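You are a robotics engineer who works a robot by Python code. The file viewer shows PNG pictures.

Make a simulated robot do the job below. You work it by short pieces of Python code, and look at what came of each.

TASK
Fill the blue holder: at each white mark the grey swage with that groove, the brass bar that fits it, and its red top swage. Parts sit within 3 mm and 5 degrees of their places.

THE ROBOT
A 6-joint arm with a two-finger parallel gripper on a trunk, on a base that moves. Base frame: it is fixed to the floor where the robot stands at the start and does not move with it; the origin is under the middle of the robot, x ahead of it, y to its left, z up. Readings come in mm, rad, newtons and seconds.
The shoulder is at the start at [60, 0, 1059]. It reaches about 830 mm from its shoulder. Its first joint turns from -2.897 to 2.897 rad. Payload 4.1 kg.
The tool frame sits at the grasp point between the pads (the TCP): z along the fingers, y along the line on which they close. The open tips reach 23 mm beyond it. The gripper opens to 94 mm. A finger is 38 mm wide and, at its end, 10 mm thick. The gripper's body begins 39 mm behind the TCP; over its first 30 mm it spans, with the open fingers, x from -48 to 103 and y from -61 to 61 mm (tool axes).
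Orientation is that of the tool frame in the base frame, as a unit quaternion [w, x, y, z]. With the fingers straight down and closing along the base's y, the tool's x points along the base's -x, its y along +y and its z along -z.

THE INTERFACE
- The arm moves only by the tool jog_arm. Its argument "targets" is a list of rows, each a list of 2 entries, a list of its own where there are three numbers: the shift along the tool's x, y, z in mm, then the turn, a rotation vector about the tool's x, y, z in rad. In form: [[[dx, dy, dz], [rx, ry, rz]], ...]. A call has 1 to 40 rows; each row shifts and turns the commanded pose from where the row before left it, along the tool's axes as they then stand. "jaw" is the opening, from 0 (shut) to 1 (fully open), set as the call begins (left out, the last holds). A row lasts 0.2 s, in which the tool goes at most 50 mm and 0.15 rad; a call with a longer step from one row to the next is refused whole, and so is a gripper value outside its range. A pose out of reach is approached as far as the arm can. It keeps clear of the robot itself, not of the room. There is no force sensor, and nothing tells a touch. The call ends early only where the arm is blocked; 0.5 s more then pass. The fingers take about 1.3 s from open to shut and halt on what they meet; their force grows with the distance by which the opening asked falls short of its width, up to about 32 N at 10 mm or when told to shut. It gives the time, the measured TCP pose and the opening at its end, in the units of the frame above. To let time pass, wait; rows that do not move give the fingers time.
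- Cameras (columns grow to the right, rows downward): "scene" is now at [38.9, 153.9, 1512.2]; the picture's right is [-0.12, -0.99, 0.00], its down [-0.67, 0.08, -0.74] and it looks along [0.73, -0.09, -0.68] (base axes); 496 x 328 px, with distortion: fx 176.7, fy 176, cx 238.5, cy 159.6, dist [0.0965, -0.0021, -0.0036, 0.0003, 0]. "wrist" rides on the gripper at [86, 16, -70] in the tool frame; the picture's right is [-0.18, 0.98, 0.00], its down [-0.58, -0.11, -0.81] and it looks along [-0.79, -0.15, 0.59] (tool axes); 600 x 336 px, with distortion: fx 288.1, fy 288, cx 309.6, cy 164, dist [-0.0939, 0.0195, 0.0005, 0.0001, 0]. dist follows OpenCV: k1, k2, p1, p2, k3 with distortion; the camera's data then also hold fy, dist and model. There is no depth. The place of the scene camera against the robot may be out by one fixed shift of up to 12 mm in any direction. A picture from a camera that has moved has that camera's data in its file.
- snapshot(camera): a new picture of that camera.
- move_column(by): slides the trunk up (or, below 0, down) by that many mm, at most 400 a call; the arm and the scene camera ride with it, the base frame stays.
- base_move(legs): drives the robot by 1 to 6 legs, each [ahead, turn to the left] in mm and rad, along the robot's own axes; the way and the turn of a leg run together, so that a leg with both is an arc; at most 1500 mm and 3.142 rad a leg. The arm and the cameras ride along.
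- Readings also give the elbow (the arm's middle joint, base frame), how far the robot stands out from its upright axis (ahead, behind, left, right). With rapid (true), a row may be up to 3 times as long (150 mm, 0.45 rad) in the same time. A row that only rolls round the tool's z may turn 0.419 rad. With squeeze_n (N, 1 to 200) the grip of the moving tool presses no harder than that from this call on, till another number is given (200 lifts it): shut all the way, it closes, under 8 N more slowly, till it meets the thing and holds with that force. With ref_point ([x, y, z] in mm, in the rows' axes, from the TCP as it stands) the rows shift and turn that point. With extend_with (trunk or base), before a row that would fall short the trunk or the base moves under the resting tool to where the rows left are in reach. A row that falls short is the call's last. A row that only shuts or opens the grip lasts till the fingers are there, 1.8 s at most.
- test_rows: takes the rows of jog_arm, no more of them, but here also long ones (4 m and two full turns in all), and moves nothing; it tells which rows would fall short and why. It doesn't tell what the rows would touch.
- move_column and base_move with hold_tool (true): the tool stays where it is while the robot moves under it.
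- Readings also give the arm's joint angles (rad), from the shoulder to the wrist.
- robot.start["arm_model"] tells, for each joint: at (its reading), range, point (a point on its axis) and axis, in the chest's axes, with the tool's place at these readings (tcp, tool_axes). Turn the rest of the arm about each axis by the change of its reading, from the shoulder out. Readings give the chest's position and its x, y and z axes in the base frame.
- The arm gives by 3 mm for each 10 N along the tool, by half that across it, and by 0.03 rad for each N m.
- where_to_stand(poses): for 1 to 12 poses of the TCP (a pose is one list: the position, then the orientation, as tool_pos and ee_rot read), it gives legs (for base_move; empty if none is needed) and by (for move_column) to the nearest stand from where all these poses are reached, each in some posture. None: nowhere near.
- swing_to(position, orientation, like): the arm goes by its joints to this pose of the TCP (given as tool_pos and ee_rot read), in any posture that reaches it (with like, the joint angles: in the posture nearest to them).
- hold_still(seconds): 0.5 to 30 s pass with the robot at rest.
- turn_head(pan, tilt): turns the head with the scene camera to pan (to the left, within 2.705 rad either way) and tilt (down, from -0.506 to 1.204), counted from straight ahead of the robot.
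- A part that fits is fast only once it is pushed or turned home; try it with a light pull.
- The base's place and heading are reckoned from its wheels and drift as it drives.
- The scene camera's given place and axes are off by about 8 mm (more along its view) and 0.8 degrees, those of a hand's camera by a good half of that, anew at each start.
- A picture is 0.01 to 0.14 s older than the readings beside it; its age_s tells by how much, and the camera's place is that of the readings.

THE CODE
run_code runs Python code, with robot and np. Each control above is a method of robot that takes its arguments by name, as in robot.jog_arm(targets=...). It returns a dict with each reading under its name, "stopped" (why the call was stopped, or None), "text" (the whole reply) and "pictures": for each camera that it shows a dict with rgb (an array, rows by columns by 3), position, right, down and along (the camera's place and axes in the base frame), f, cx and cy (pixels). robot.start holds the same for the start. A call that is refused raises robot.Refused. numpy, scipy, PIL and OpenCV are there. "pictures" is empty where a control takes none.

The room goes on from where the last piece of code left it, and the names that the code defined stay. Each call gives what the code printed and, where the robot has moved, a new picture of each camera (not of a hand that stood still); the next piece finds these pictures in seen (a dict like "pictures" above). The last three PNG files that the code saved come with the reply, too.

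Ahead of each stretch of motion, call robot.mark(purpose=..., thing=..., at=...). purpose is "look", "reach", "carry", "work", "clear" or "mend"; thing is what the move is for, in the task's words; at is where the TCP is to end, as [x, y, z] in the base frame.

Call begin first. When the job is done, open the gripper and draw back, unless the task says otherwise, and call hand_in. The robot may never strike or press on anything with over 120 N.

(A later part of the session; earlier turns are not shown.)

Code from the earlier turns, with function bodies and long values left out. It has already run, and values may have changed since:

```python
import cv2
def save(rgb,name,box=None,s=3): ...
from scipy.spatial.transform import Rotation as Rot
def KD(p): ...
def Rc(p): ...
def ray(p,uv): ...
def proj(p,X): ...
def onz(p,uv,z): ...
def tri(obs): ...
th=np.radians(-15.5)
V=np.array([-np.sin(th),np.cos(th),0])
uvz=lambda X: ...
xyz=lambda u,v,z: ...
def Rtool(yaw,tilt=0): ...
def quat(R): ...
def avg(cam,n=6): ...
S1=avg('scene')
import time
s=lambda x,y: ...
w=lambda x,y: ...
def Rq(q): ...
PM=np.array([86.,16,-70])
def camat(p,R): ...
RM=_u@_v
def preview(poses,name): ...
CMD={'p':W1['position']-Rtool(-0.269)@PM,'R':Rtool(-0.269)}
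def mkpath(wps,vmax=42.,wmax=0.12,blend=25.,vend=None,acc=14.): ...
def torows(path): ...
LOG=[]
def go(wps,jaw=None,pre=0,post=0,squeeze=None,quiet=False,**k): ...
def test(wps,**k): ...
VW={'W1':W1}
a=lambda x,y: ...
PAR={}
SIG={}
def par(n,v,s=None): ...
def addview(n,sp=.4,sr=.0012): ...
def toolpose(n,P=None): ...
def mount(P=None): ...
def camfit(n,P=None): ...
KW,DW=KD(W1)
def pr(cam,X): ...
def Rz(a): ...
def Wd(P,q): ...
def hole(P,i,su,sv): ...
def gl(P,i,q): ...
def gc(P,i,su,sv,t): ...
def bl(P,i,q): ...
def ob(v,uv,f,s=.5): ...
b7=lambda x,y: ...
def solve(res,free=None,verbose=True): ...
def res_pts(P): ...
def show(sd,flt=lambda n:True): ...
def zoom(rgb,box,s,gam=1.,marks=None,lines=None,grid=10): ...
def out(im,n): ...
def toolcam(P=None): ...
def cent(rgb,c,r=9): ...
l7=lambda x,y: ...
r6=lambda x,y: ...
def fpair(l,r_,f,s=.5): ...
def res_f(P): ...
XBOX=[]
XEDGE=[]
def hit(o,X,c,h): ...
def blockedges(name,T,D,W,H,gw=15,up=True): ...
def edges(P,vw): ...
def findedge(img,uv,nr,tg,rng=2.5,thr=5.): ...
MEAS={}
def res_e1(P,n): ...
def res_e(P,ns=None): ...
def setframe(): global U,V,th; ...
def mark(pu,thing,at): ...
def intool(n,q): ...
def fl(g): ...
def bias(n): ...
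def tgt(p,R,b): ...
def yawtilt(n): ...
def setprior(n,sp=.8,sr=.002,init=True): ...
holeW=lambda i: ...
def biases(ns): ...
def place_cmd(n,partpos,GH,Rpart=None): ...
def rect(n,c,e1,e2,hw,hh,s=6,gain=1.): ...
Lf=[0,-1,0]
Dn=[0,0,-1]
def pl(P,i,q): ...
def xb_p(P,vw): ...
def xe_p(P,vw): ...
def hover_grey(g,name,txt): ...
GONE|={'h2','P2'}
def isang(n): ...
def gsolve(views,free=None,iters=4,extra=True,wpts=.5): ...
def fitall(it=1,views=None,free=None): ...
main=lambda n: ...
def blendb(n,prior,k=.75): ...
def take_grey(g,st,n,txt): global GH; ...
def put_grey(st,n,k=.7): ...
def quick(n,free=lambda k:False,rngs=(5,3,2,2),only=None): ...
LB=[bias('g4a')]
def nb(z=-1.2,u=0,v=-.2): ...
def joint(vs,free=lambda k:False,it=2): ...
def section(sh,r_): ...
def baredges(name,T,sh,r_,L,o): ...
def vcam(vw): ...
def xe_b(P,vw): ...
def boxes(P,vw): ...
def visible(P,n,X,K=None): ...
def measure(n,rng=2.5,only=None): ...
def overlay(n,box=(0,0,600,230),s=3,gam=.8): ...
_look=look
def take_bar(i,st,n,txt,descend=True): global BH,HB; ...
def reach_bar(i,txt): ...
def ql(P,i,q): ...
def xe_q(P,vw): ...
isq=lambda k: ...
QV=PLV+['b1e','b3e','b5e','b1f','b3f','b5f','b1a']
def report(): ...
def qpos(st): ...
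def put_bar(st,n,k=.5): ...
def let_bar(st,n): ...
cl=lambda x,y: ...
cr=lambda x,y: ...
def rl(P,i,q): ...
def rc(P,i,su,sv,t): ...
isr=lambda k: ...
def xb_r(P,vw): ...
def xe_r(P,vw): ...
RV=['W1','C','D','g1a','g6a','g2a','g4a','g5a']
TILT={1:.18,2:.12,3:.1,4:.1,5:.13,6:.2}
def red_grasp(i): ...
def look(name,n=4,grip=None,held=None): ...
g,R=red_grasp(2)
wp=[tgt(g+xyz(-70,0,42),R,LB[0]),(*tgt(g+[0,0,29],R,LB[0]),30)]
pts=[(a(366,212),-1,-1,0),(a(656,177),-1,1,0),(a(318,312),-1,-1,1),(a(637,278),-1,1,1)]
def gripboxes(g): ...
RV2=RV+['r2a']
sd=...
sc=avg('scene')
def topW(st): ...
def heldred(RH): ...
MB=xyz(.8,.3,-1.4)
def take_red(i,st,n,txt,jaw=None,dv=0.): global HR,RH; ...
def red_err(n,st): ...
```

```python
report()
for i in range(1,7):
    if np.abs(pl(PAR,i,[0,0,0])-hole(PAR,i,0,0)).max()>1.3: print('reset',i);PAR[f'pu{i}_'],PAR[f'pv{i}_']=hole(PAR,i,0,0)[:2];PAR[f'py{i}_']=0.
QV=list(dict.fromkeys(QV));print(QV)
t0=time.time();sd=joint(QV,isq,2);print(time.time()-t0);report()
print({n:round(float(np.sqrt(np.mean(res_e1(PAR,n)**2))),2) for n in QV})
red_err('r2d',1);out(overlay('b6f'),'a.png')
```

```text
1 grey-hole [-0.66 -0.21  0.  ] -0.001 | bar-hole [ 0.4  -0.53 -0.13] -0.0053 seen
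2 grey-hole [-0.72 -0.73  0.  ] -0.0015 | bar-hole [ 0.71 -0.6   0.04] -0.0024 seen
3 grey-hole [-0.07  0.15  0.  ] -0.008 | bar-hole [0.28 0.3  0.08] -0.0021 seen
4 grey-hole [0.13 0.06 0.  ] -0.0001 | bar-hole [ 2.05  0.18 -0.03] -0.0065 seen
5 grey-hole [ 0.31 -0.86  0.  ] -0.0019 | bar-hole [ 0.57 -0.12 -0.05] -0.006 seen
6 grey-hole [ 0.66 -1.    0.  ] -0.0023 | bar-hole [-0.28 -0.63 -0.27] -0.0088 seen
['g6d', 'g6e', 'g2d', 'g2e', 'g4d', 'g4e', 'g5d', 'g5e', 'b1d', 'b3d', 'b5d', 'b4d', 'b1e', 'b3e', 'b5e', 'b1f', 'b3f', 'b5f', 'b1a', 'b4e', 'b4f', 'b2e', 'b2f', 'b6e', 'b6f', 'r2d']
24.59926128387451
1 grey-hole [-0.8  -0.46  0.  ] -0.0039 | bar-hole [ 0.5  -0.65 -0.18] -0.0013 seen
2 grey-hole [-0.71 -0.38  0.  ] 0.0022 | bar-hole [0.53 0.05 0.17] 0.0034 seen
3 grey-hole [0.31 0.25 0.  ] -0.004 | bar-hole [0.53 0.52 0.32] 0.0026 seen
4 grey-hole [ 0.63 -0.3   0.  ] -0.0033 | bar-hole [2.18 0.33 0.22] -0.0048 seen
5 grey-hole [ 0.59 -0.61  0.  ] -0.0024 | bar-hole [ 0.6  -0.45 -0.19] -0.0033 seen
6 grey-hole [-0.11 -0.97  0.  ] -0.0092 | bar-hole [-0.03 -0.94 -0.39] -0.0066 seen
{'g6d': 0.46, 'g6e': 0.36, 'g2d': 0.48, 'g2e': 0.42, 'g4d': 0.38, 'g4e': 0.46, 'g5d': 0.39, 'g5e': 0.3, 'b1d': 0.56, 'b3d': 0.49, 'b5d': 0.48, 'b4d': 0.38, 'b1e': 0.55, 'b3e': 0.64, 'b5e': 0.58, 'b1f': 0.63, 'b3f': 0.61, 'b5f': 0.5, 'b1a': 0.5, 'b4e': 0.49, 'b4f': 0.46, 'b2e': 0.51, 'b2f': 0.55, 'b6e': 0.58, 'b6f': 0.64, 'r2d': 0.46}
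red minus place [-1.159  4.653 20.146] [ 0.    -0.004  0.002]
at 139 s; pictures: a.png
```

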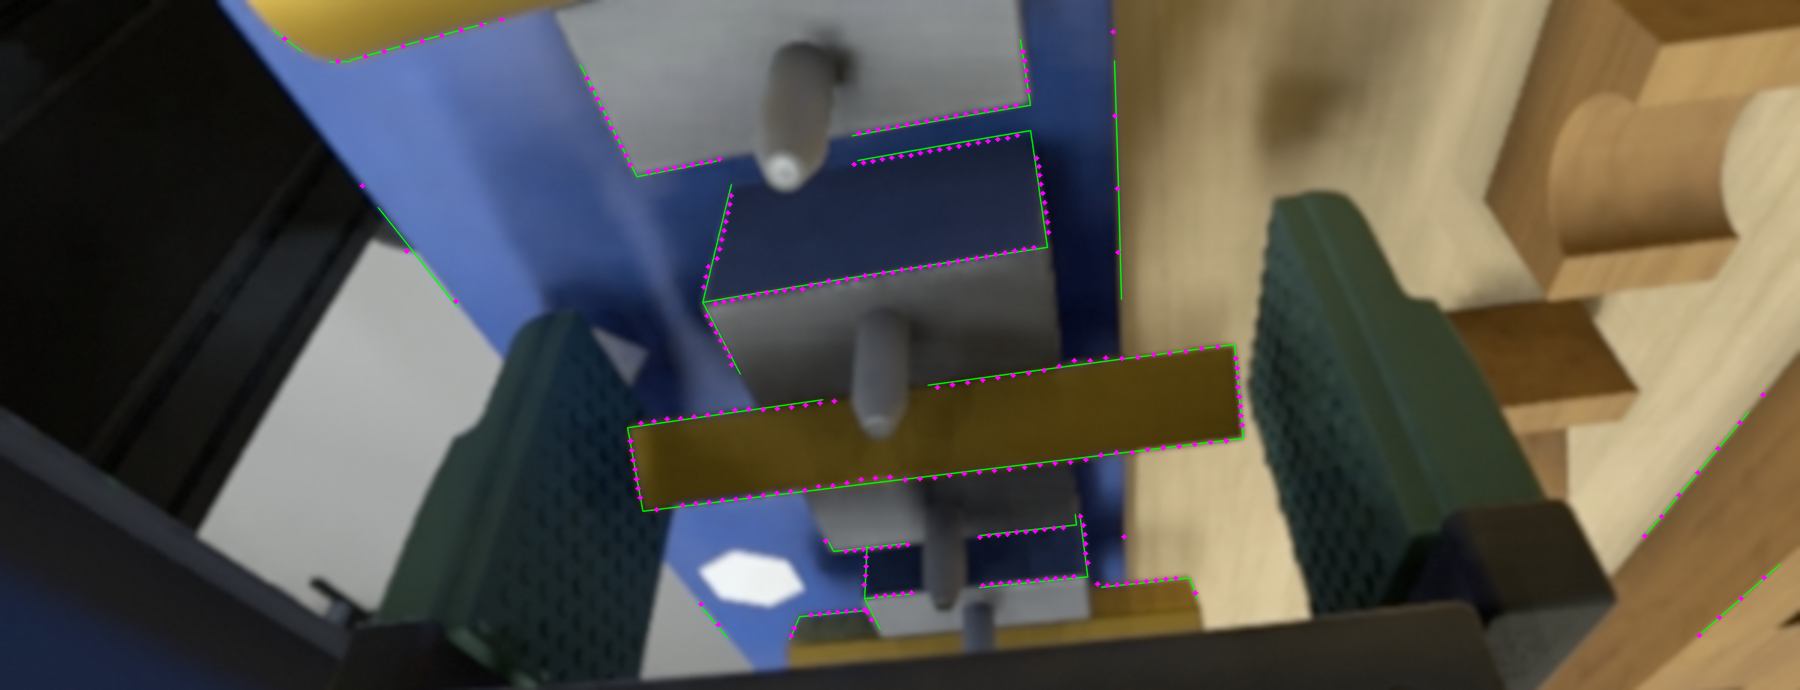

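```python
for i in range(1,7):
    for k,s_ in(('pu',.15),('pv',.15),('py',.002)): SIG[f'{k}{i}_']=(PAR[f'{k}{i}_'],s_)
    for k,s_ in(('qu',.3),('qv',.3),('qz',.2),('qy',.003)): SIG[f'{k}{i}_']=(PAR[f'{k}{i}_'],s_)
PFIX={k:PAR[k] for k in PAR if k[0] in 'pq' and k.endswith('_')}
def quick(n,free=lambda k:False,rngs=(5,3,2,2),only=None):
    for rng in rngs:
        measure(n,rng,only);sd=gsolve([n],lambda k:k.startswith(n+'.') or free(k),iters=3,extra=False)
    b=bias(n)
    print(n,len(MEAS[n]['T']),'rms px',np.sqrt(np.mean(res_e1(PAR,n)**2)).round(2),'tcp',uvz(toolpose(n)[0]).round(2),'bias',uvz(b[0]).round(2),uvz(Rot.from_matrix(b[1]).as_rotvec()).round(4));return sd
def fine(n,st):
    """part's offset from its own grey swage, that swage being refitted in this one view"""
    keep={k:PAR[k] for k in(f'pu{st}_',f'pv{st}_',f'py{st}_')};sg={k:SIG[k] for k in keep}
    for k in keep: SIG[k]=(keep[k],.01 if k[1]=='y' else .7)
    measure(n,2.);gsolve([n],lambda k:k in keep,iters=3,extra=False)
    e=red_err(n,st);PAR.update(keep);SIG.update(sg);return e
e=red_err('r2d',1);fine('r2d',1)
go([(CMD['p']-[e[0]*.8,e[1]*.95,1.5],CMD['R'],5)])
look('r2d2',held=HR);quick('r2d2');red_err('r2d2',1);fine('r2d2',1);out(overlay('r2d2'),'a.png')
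```

```text
red minus place [-1.159  4.653 20.146] [ 0.    -0.004  0.002]
red minus place [-1.156  4.444 20.146] [ 0.    -0.004 -0.003]
1 rows t 139.3 cmd [513.  440.4 905.2] err [ 0.8  0.2 -1.9] [-0.001 -0.    -0.001] grip 53.9 stopped None trunk [204.4, 218.2, 1058.0]
r2d2 350 rms px 0.48 tcp [512.5  440.99 902.89] bias [-0.5   0.59 -2.28] [-0.    -0.004 -0.001]
red minus place [ 0.642  0.538 18.865] [ 0.    -0.003  0.002]
red minus place [ 0.623  0.335 18.865] [ 0.    -0.003 -0.003]
at 139 s; pictures: scene, wrist, a.png
```

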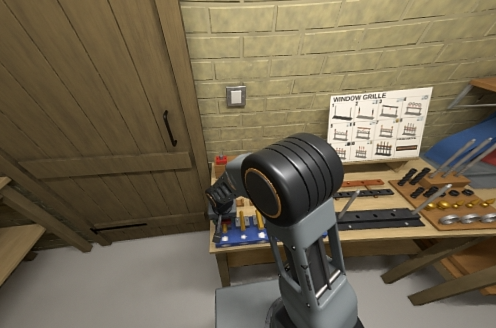

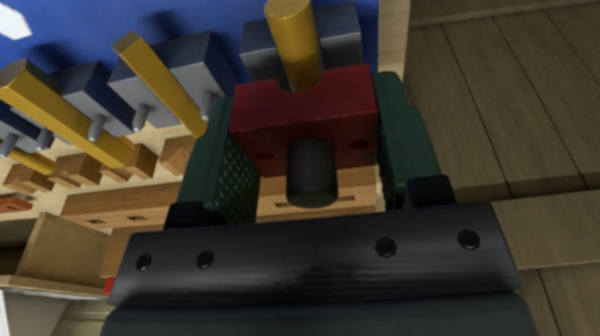

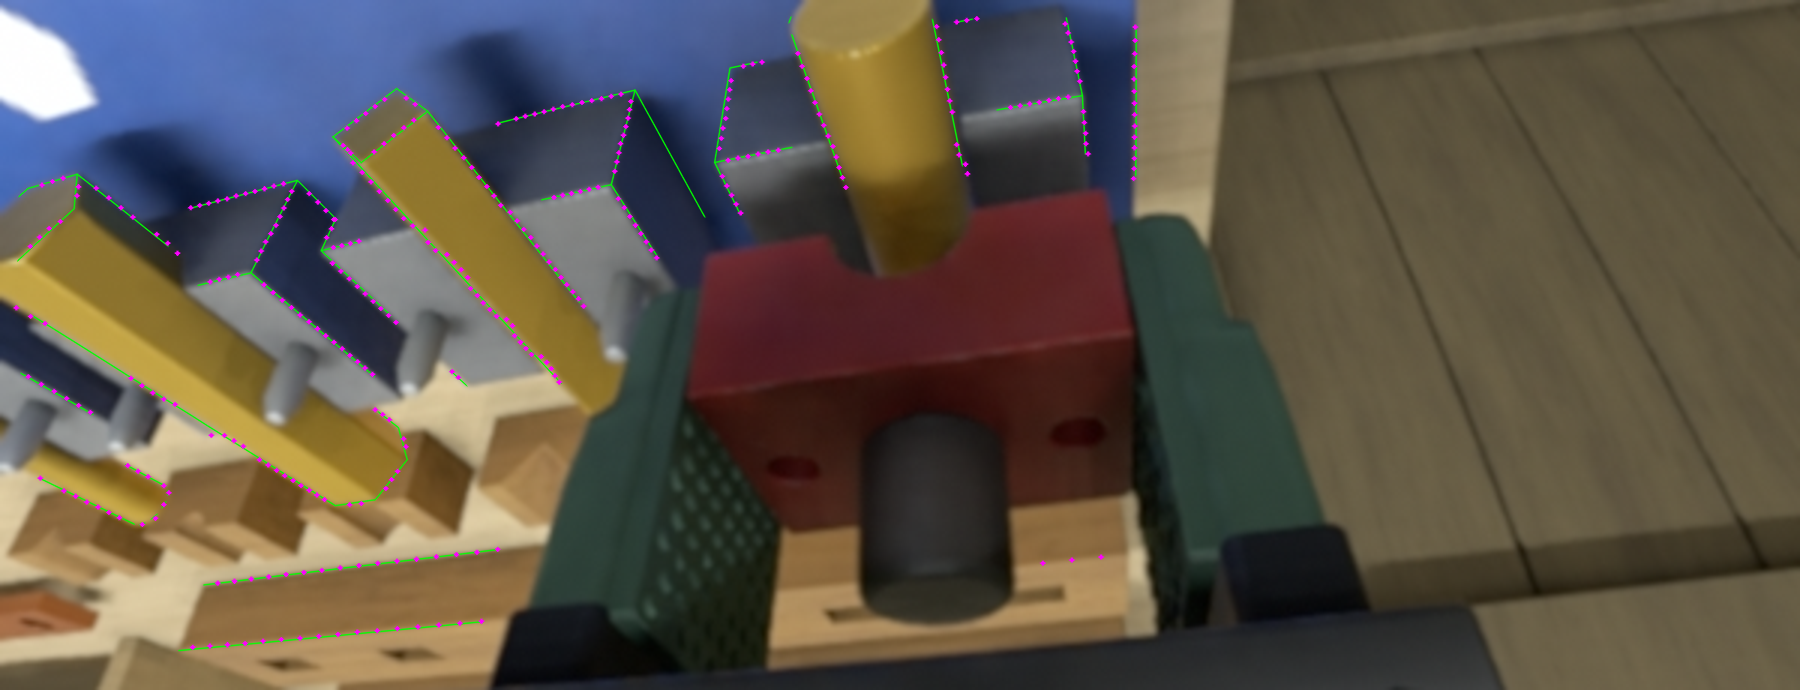

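```python
go([(CMD['p']+xyz(-.4,-.3,-10),CMD['R'],5)])
look('r2d3',held=HR);quick('r2d3');e=uvz(red_err('r2d3',1))
if e[2]<10.2:
    go([(CMD['p']+[0,0,-e[2]-.8],CMD['R'],5)])
    look('r2e',held=HR);quick('r2e');red_err('r2e',1)
    out(np.hstack([zoom(VW['r2'+k]['rgb'],(200,0,420,200),4,.7) for k in ('d3','e')]),'b.png')
```

```text
3 rows t 140.2 cmd [512.6 440.1 895.2] err [-0.3 -0.9 -0.7] [-0.001 -0.002 -0.001] grip 53.9 stopped None trunk [204.5, 218.2, 1058.0]
r2d3 337 rms px 0.56 tcp [512.41 440.05 894.28] bias [-0.19 -0.05 -0.89] [-0.001 -0.005  0.   ]
red minus place [ 0.56  -0.416 10.253] [-0.    -0.003  0.003]
at 140 s; pictures: scene, wrist
```

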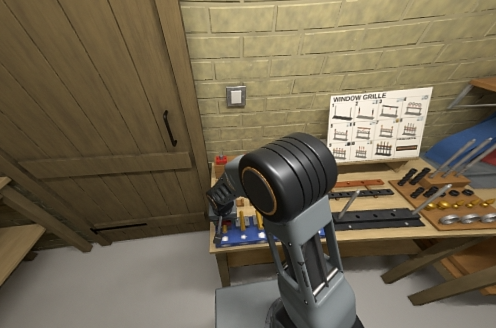

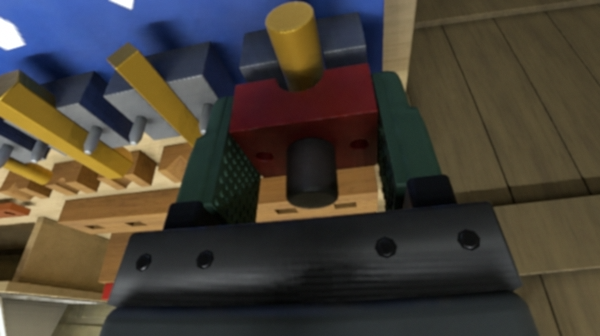

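```python
go([(CMD['p']+[0,0,-e[2]-.6],CMD['R'],5)])
look('r2e',held=HR);quick('r2e');red_err('r2e',1)
out(np.hstack([zoom(VW['r2'+k]['rgb'],(200,0,420,200),4,.7) for k in ('d3','e')]),'b.png')
```

```text
3 rows t 141.2 cmd [512.6 440.1 884.3] err [-0.7  0.3  1.8] [-0.001 -0.002 -0.001] grip 53.9 stopped None trunk [204.2, 218.2, 1058.1]
r2e 299 rms px 0.49 tcp [511.55 441.08 884.92] bias [-1.05  0.97  0.61] [ 0.001 -0.005  0.001]
red minus place [-0.279  0.667  0.898] [ 0.002 -0.004  0.004]
at 141 s; pictures: scene, wrist, b.png
```

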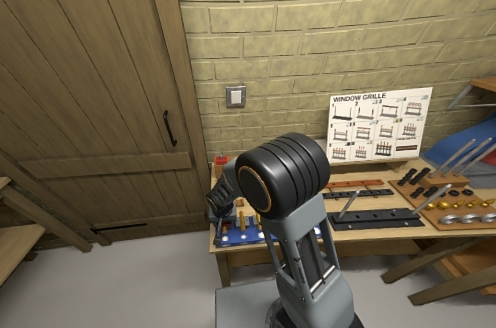

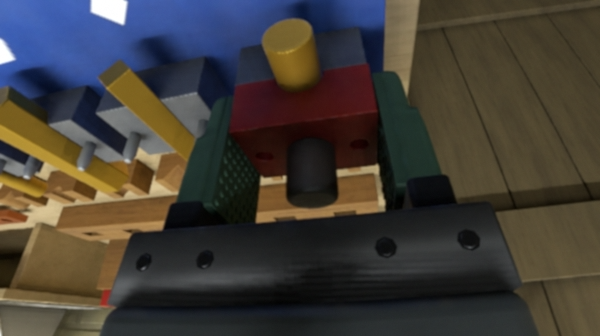

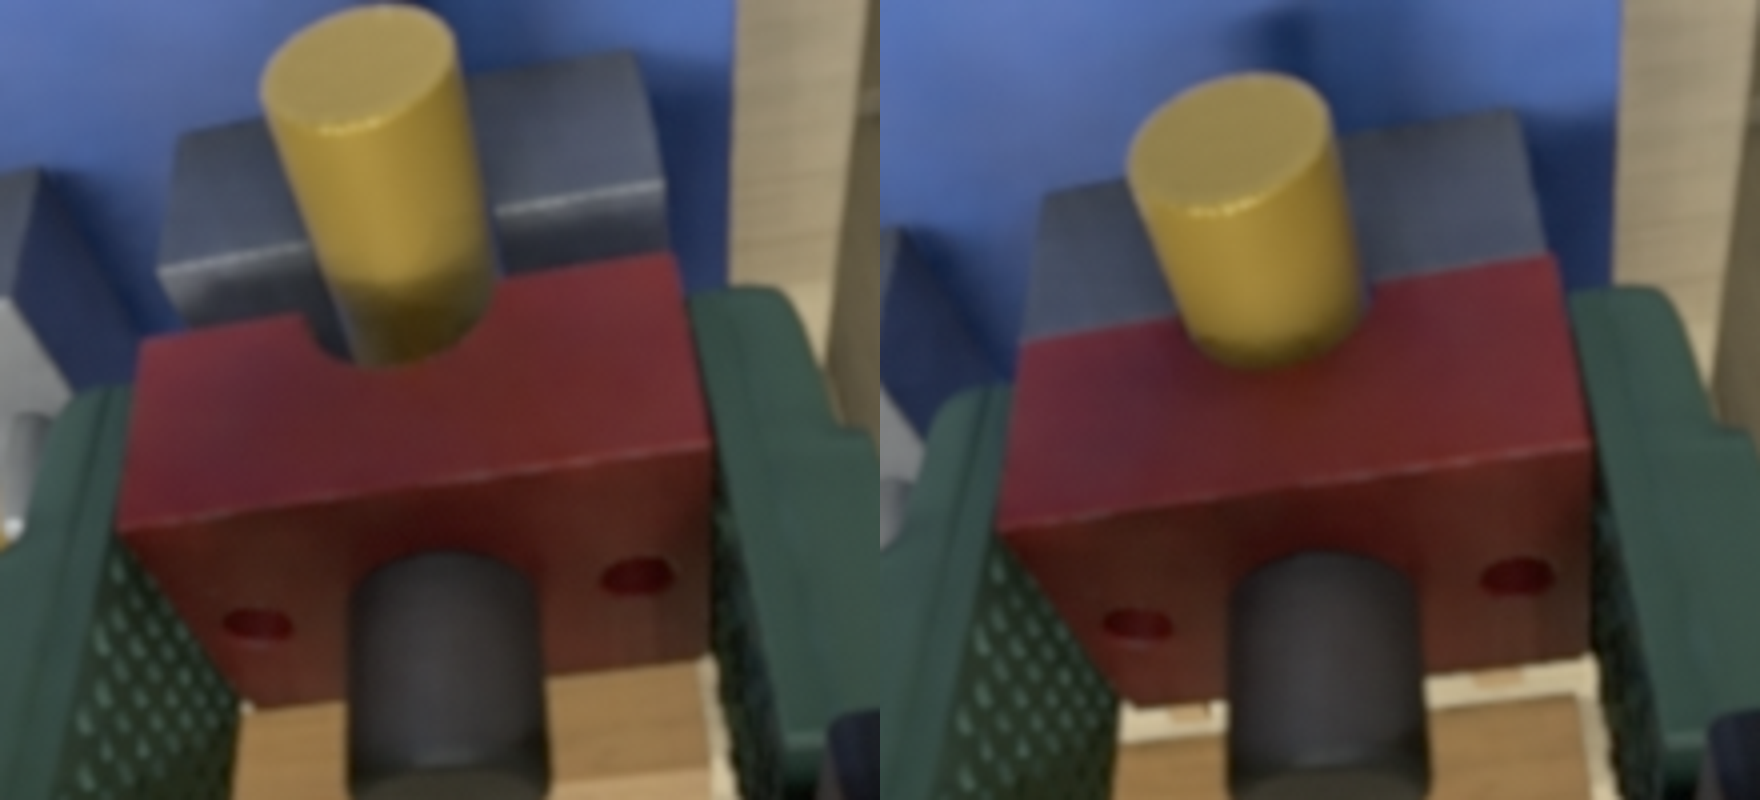

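```python
def tl(P,i,q): return np.array([P[f'tu{i}_'],P[f'tv{i}_'],P[f'tz{i}_']])+np.asarray(q,float)@Rz(P[f'ty{i}_']).T
for i in range(1,7):
    q=pl(PAR,i,[0,0,PAR['H']+.3]);par(f'tu{i}_',q[0],1);par(f'tv{i}_',q[1],1);par(f'tz{i}_',q[2],1);par(f'ty{i}_',0,.02)
def xb_t(P,vw):
    Bx=[]
    for i in range(1,7):
        if f'T{i}' in vw['gone']:
            Bx.append(('TT',tl(P,i,[0,0,P['rH']/2]),P[f'ty{i}_'],np.array([P['rD'],P['rW'],P['rH']])/2))
            Bx.append(('TT',tl(P,i,[0,0,P['rH']+P['kH']/2]),0,np.array([11,11,P['kH']/2+1])))
    return Bx
def xe_t(P,vw):
    E={}
    for i in range(1,7):
        if f'T{i}' in vw['gone']:
            T=lambda q:tl(P,i,q);E.update(blockedges(f't{i}',T,P['rD'],P['rW'],P['rH'],up=False))
            E[f't{i}bt']=(T([P['rD']/2,-P['rW']/2,P['rH']]),T([P['rD']/2,P['rW']/2,P['rH']]))
    return E
def xe_p(P,vw):
    E={}
    for i in range(1,7):
        if f'P{i}' in vw['gone']:
            e=blockedges(f'p{i}',lambda q:pl(P,i,q),P['D'],P['W'],P['H'])
            if f'T{i}' in vw['gone']: e={k:v for k,v in e.items() if k[2:4] not in('ts','fg')}
            E.update(e)
    return E
XBOX[:]=[xb_r,xb_t];XEDGE[:]=[xe_p,xe_b,xe_q,xe_r,xe_t]
def let_red(st,n):
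    mark("clear","red top swage",CMD['p']+[0,0,54])
    go([],jaw=60/94.1,pre=1,quiet=True);GONE.add(f'T{st}');look(n+'f')
    quick(n+'f',lambda k:k in(f'tu{st}_',f'tv{st}_',f'tz{st}_',f'ty{st}_'));QV.append(n+'f')
    print('red - grey top',(tl(PAR,st,[0,0,0])-pl(PAR,st,[0,0,PAR['H']])).round(2),round(PAR[f'ty{st}_'],4));out(overlay(n+'f'),'c.png')
def hover_red(i,n,txt):
    g,R=red_grasp(i);mark("reach",txt,g);p0=CMD['p'].copy();R0=CMD['R'].copy();b=(MB,np.eye(3))
    go([(p0+[0,0,26],R0,20),(p0+[0,0,62],R0),tgt(g+xyz(-70,0,42),R,b),(*tgt(g+[0,0,29],R,b),30)],blend=24)
    look(n+'a');quick(n+'a');print('tcp minus grasp',uvz(toolpose(n+'a')[0]-g));out(overlay(n+'a'),'a.png')
MB=xyz(-.2,.3,-1.7)
let_red(1,'r2');hover_red(1,'r1',"red top swage with the large round groove")
```

```text
r2f 428 rms px 0.59 tcp [511.68 441.05 883.72] bias [-0.92  0.94 -0.59] [ 0.001 -0.006  0.   ]
red - grey top [-0.39  0.63  1.17] -0.0062
13 rows t 145.0 cmd [823.4 440.6 958.1] err [ 1.7 -3.6  1. ] [-0.006  0.001 -0.001] grip 60.8 stopped None trunk [204.0, 217.7, 1058.0]
r1a 144 rms px 0.58 tcp [823.25 438.13 958.31] bias [-0.1  -2.52  0.25] [-0.009  0.002  0.003]
tcp minus grasp [ 0.102 -2.816 30.947]
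at 145 s; pictures: scene, wrist, c.png, a.png
```

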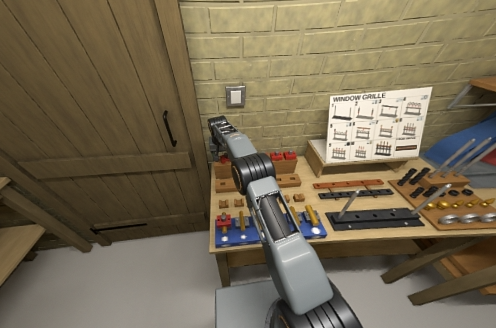

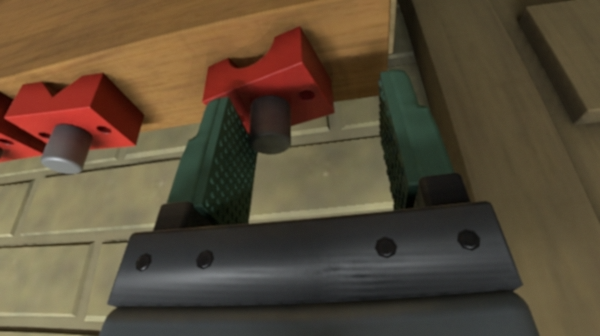

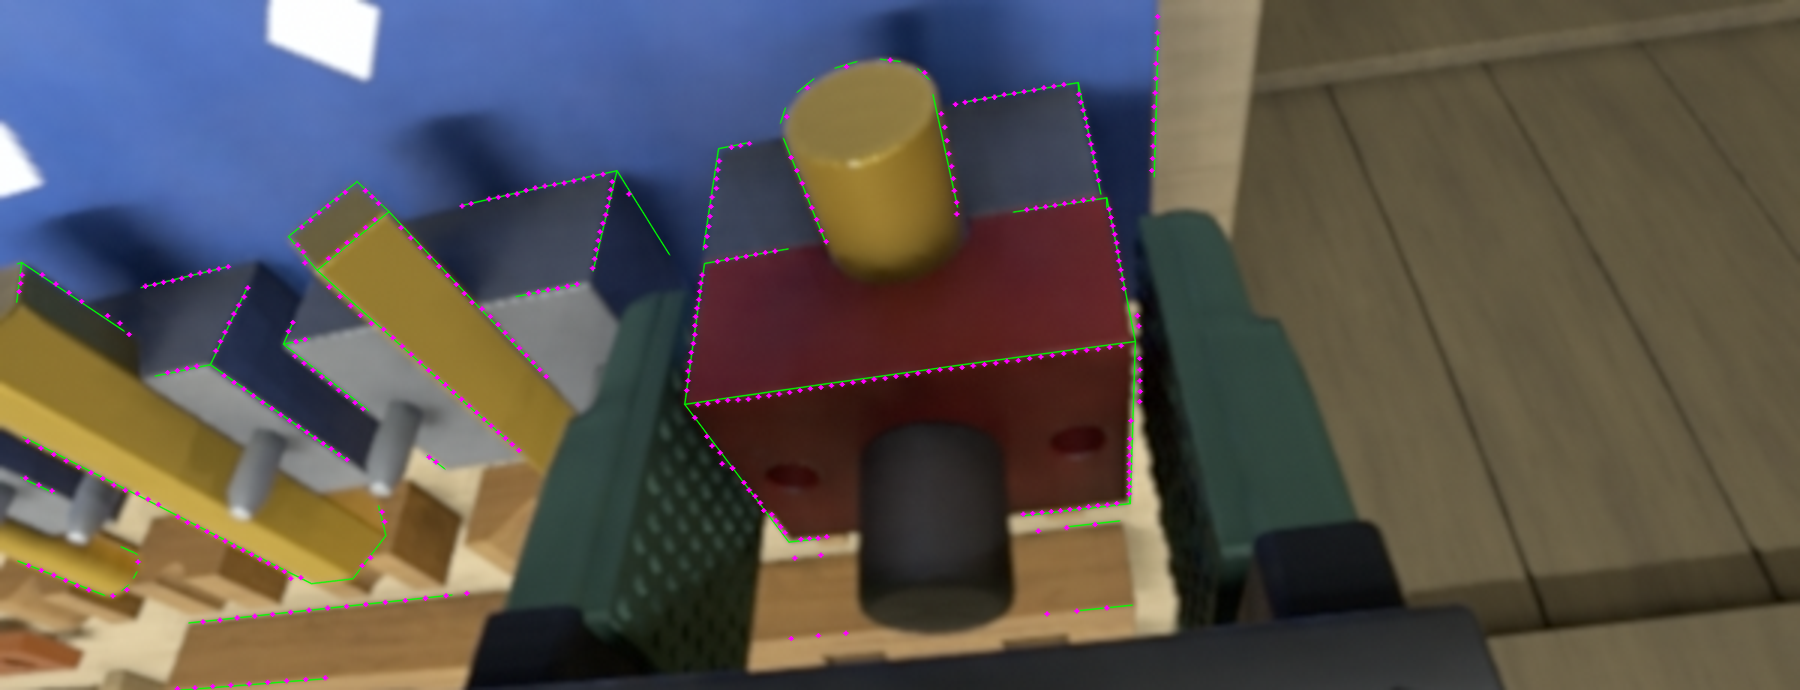

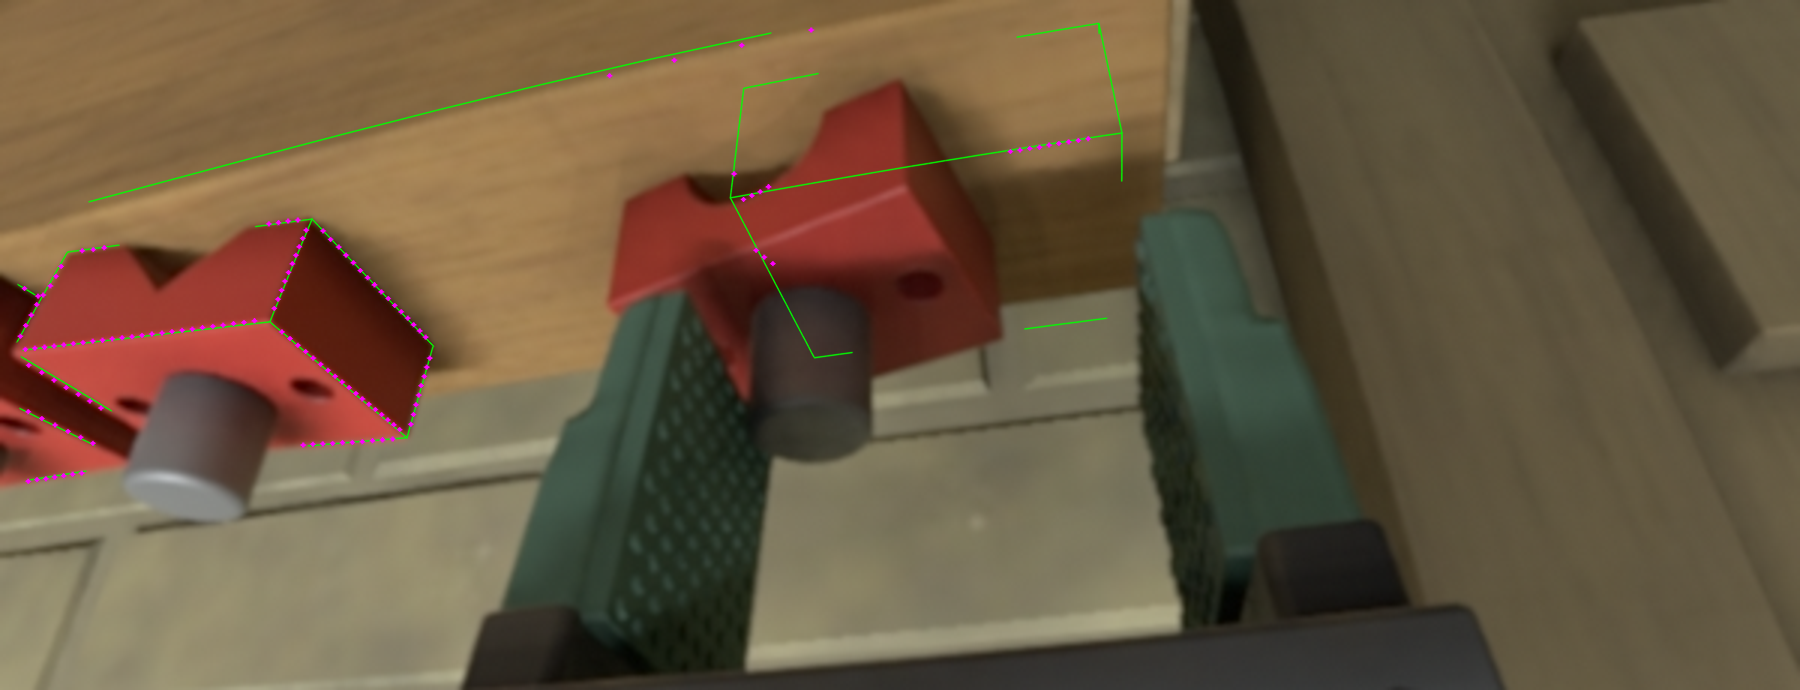

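```python
for p_,R_,r_ in LOG[-11:]: print(r_['time'],uvz(p_).round(0),r_['joint angles'],list(r_['pictures'].keys()),r_['stopped'])
print(LOG[-1][2]['text'])
sc2=avg('scene')
ims=[zoom(x['rgb'],(195,105,275,175),7) for x in (S1,sc,sc2)]
pics=[r_['pictures']['scene'] for _,_,r_ in LOG[-8:] if 'scene' in r_['pictures']]
print(len(pics))
out(np.hstack(ims),'a.png')
if pics: out(np.hstack([zoom(x['rgb'],(205,140,245,175),6) for x in pics]),'b.png')
out(zoom(VW['r1a']['rgb'],(0,0,600,336),3,.7),'c.png')
```

```text
128.0 [514. 367. 864.] [-0.248, 0.424, 0.0, 2.271, -0.003, 0.449, 1.859] [] None
129.2 [514. 367. 912.] [-0.25, 0.284, 0.0, 2.267, -0.003, 0.592, 1.859] [] None
132.8 [823. 369. 957.] [-0.12, 1.035, 0.0, 0.803, -0.017, 1.189, 0.166] [] None
134.1 [823. 370. 928.] [-0.122, 1.051, 0.0, 0.862, -0.023, 1.1, 0.171] [] None
135.4 [823. 370. 928.] [-0.122, 1.051, 0.0, 0.862, -0.023, 1.1, 0.171] [] None
138.7 [512. 445. 907.] [-0.489, 0.318, 0.0, 2.25, -0.147, 0.464, 0.656] [] None
139.3 [513. 440. 905.] [-0.475, 0.321, 0.0, 2.251, -0.145, 0.461, 0.641] [] None
140.2 [513. 440. 895.] [-0.473, 0.344, 0.0, 2.255, -0.152, 0.433, 0.648] [] None
141.2 [513. 440. 884.] [-0.476, 0.372, 0.0, 2.257, -0.162, 0.405, 0.661] [] None
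142.0 [513. 440. 884.] [-0.476, 0.375, 0.0, 2.255, -0.164, 0.403, 0.663] [] None
145.0 [823. 441. 958.] [-0.234, 1.065, 0.0, 0.744, -0.061, 1.162, 0.295] [] None
time: 145.0
tool_pos: [918.4, 168.2, 959.1]
ee_rot: [0.088, 0.153, 0.984, -0.017]
grip_width: 60.8
joint angles: [-0.234, 1.065, 0.0, 0.744, -0.061, 1.162, 0.295]
elbow: [553.9, 193.2, 1177.8]
joints allow a turn about the tool's z of: [2.618, -3.316]
trunk travel left (down, up): [-489.0, 101.0]
robot x, y, heading: [205.5, 219.8, -0.267]
stands out: [740.0, 264.0, 275.0, 268.0]
chest position: [204.0, 217.7, 1058.0]
chest axes: [[0.9641, -0.2656, 0.0001], [0.2656, 0.9641, 0.0004], [-0.0002, -0.0004, 1.0]]
head pan, tilt: [-0.126, 0.744]
0
at 145 s; pictures: a.png, c.png
```

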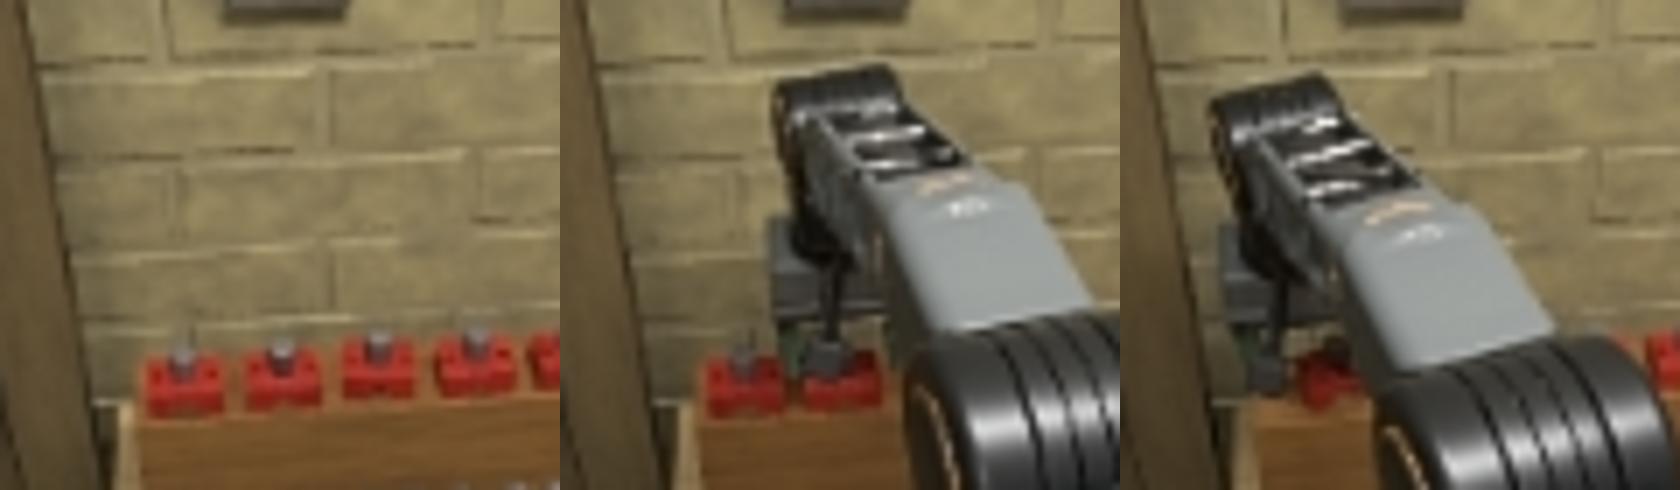

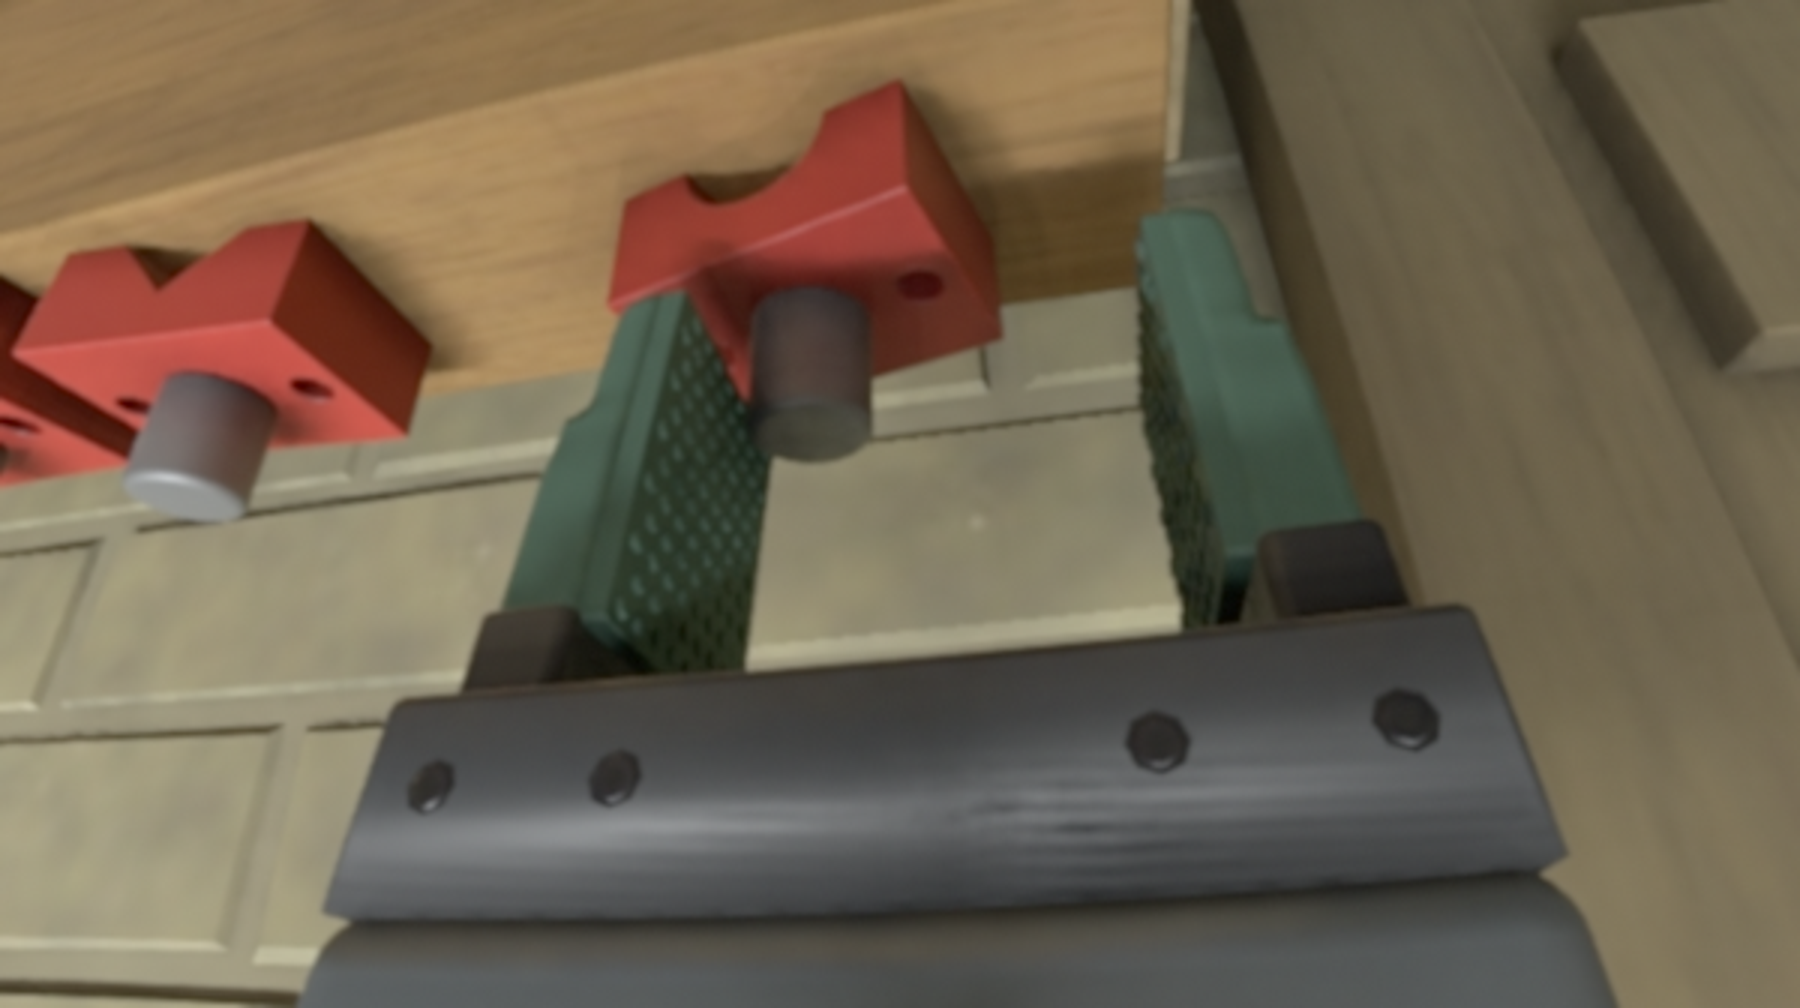

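```python
def ray2(n,uv):
    c=camfit(n);nn=cv2.undistortPointsIter(np.array(uv,float).reshape(-1,1,2),KW,DW,None,None,(3,50,1e-9)).reshape(2)
    return uvz(c[0]),uvz(c[1]@np.r_[nn,1])
def az(o,d,us=(820,850,880,910,940)): return [round(float(o[1]+d[1]/d[0]*(u-o[0])),0) for u in us]
for n,nm,q in [('r1a','junction',a(1192,5)),('r1a','junction',a(1295,320)),('r1a','front',a(1240,5)),('r1a','front',a(1410,565)),('r2a','junction',a(1545,300)),('r2a','junction',a(1688,685)),('r2a','front',a(1590,260)),('r2a','front',a(1795,620))]:
    print(n,nm,az(*ray2(n,q)))
for q in [(209,163),(201,110)]: print('scene',az(uvz(S1['position']),uvz(ray(S1,q))))
SIG['ry1_']=(0,.5);SIG['ru1_']=(825,30);SIG['rv1_']=(430,30)
OLD1={k:PAR[k] for k in('ru1_','rv1_','ry1_')}
for k in VW:
    if k!='r1a': VW[k]['skip']=VW[k].get('skip',[])+['r1']
pts=[(a(627,204),-1,-1,0),(a(900,82),-1,1,0),(a(610,303),-1,-1,1),(a(906,186),-1,1,1),(a(1001,337),1,1,1)]
sd,rs=solve(lambda P:np.concatenate([(pr(camfit('r1a',P),Wd(P,rc(P,1,su,sv,t)))-np.array(q))/.6 for q,su,sv,t in pts]),lambda k:k in OLD1);show(sd);print(rs)
setprior('r1a');sd=quick('r1a',lambda k:k in OLD1,rngs=(4,3,2));show(sd);out(overlay('r1a'),'a.png')
print(robot.snapshot(camera='wrist')['text'])
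print(np.array([l[2]['chest axes'][0][1] for l in LOG]),np.array([l[2]['chest axes'][1][2] for l in LOG])*1e4)
```

```text
r1a junction [486.0, 496.0, 505.0, 515.0, 524.0]
r1a junction [487.0, 497.0, 507.0, 517.0, 527.0]
r1a front [494.0, 506.0, 518.0, 530.0, 542.0]
r1a front [492.0, 504.0, 516.0, 527.0, 539.0]
r2a junction [450.0, 471.0, 492.0, 513.0, 534.0]
r2a junction [446.0, 466.0, 485.0, 504.0, 524.0]
r2a front [459.0, 482.0, 506.0, 529.0, 553.0]
r2a front [459.0, 483.0, 507.0, 530.0, 554.0]
scene [516.0, 521.0, 525.0, 529.0, 533.0]
scene [514.0, 518.0, 522.0, 526.0, 531.0]
ru1_=835.07±0.23  rv1_=416.78±0.20  ry1_=0.2528±0.0069
[ 0.577 -1.898  0.61  -1.504 -1.177  1.038 -1.581  1.39   2.065  1.706]
r1a 223 rms px 0.6 tcp [823.95 438.01 958.53] bias [ 0.6  -2.64  0.47] [-0.007  0.003 -0.001]
ru1_=835.37±0.17  rv1_=416.68±0.17  ry1_=0.2407±0.0027  r1a.px=-0.4882±0.19  r1a.rx=-0.000929±0.0011  r1a.py=0.7116±0.21  r1a.ry=0.001171±0.0015  r1a.pz=-0.9432±0.17  r1a.rz=0.001231±0.0013
taken
[-0.265 -0.265 -0.265 -0.265 -0.265 -0.265 -0.265 -0.265 -0.265 -0.265 -0.265 -0.265 -0.265 -0.265 -0.265 -0.265 -0.265 -0.265 -0.265 -0.265 -0.265
 -0.265 -0.265 -0.265 -0.265 -0.265 -0.265 -0.265 -0.265 -0.265 -0.265 -0.265 -0.265 -0.265 -0.265 -0.265 -0.265 -0.265 -0.265 -0.265 -0.265 -0.265
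 -0.265 -0.265 -0.265 -0.265 -0.265 -0.265 -0.265 -0.265 -0.265 -0.265 -0.265 -0.265 -0.265 -0.265 -0.265 -0.265 -0.265 -0.265 -0.265 -0.265 -0.265
 -0.265 -0.265 -0.265 -0.265 -0.265 -0.265 -0.265 -0.265 -0.265 -0.265 -0.265 -0.265 -0.265 -0.265 -0.265 -0.265 -0.265 -0.266] [ 0.  0.  1. -1.  0. -1. -1.  0. -1. -1. -1. -1.  0.  0.  0.  0.  0.  0.  0.  0. -1. -1. -1. -1.  0.  0. -1.  0.  0.  0.  1.  1.  0.  0.  0.  0. -2.
  0. -1. -2. -1. -2. -1. -1.  1. -1. -1.  0.  0. -1.  0.  0.  0. -1. -1.  0. -1.  0. -1. -2. -1. -1. -1.  1.  1.  0.  0.  0. -1. -2. -1. -1. -2. -1.
 -1. -1. -3. -2. -1. -1.  4.]
at 145 s; pictures: a.png
```

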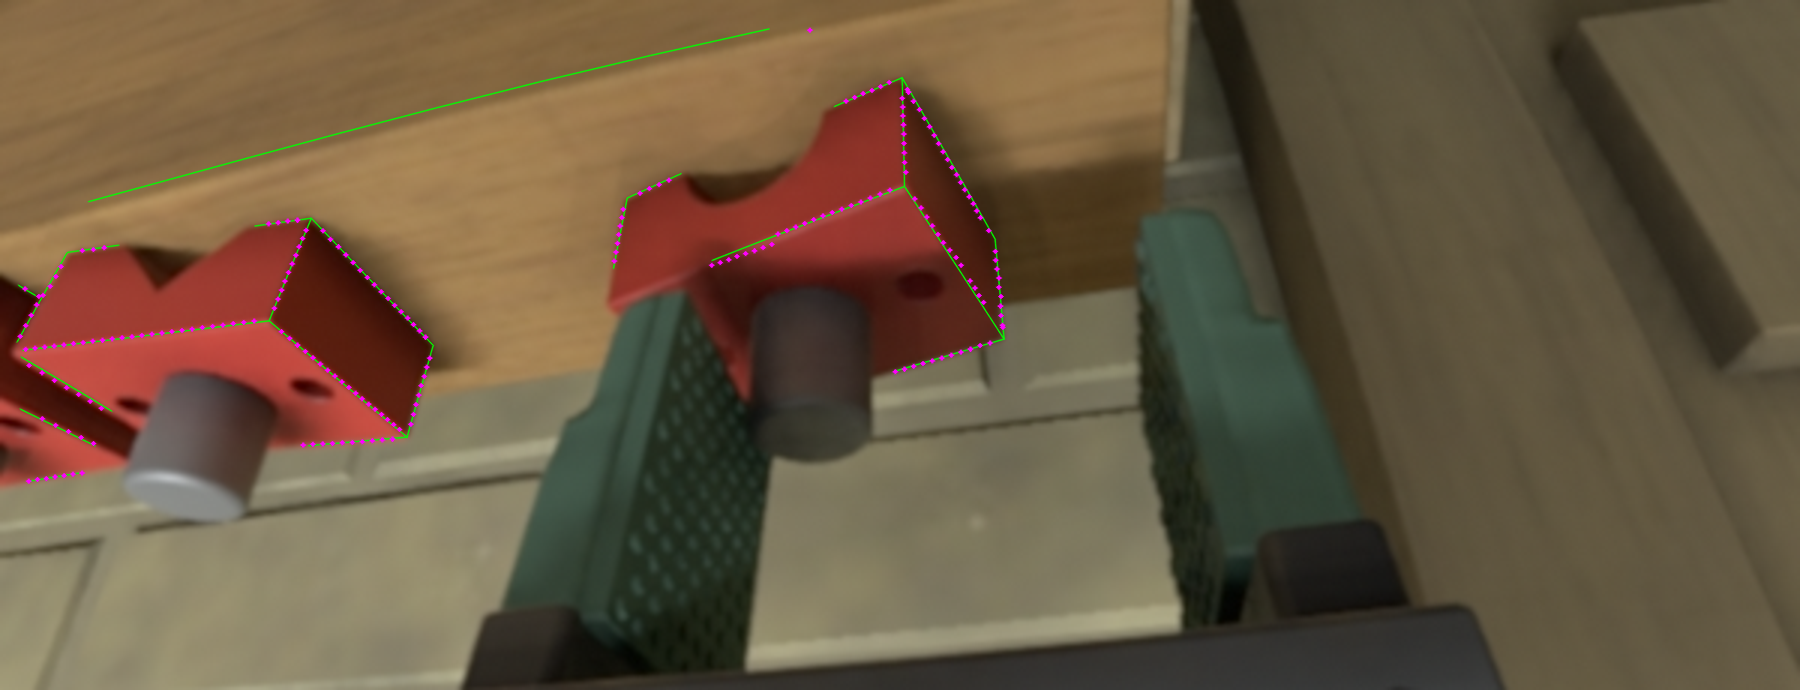

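```python
def red_grasp(i):
    t=TILT[i];z=23*np.cos(t)+19*np.sin(t)+3.5
    return Wd(PAR,rl(PAR,i,[-12*np.sin(t),0,z])),Rtool(th+PAR[f'ry{i}_'],t)
g,R=red_grasp(1);b=(MB,np.eye(3))
wp=[(CMD['p']+xyz(0,-7,1),CMD['R'],7),(*tgt(g+[0,0,29],R,b),14)]
print(test(wp+[tgt(g,R,b)]))
mark("mend","red top swage with the large round groove",g)
r=go(wp,blend=4);print(r['chest axes'])
VW['r1a0']=VW.pop('r1a');VW['r1a0']['skip']=['r1']
for k in list(PAR):
    if k.startswith('r1a.'): PAR['r1a0'+k[3:]]=PAR.pop(k);SIG['r1a0'+k[3:]]=SIG.pop(k)
MEAS.pop('r1a')
look('r1a');sd=quick('r1a',lambda k:k in OLD1,rngs=(6,4,3,2));show(sd,lambda k:'.' not in k);print('tcp minus grasp',uvz(toolpose('r1a')[0]-red_grasp(1)[0]));out(overlay('r1a'),'a.png')
```

```text
every row is in reach
8 rows t 147.0 cmd [833.5 415.9 958.1] err [ 1.5 -0.5  1.7] [-0.002 -0.001 -0.003] grip 59.8 stopped None trunk [204.4, 218.1, 1058.0]
[[0.9643, -0.2649, -0.0001], [0.2649, 0.9643, -0.0001], [0.0001, 0.0001, 1.0]]
r1a 160 rms px 0.33 tcp [833.73 415.87 956.96] bias [ 0.25 -0.   -1.1 ] [-0.004  0.    -0.004]
ru1_=835.27±0.21  rv1_=418.10±0.22  ry1_=0.2691±0.0039
tcp minus grasp [ 0.53  -1.655 29.598]
at 147 s; pictures: scene, wrist, a.png
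```

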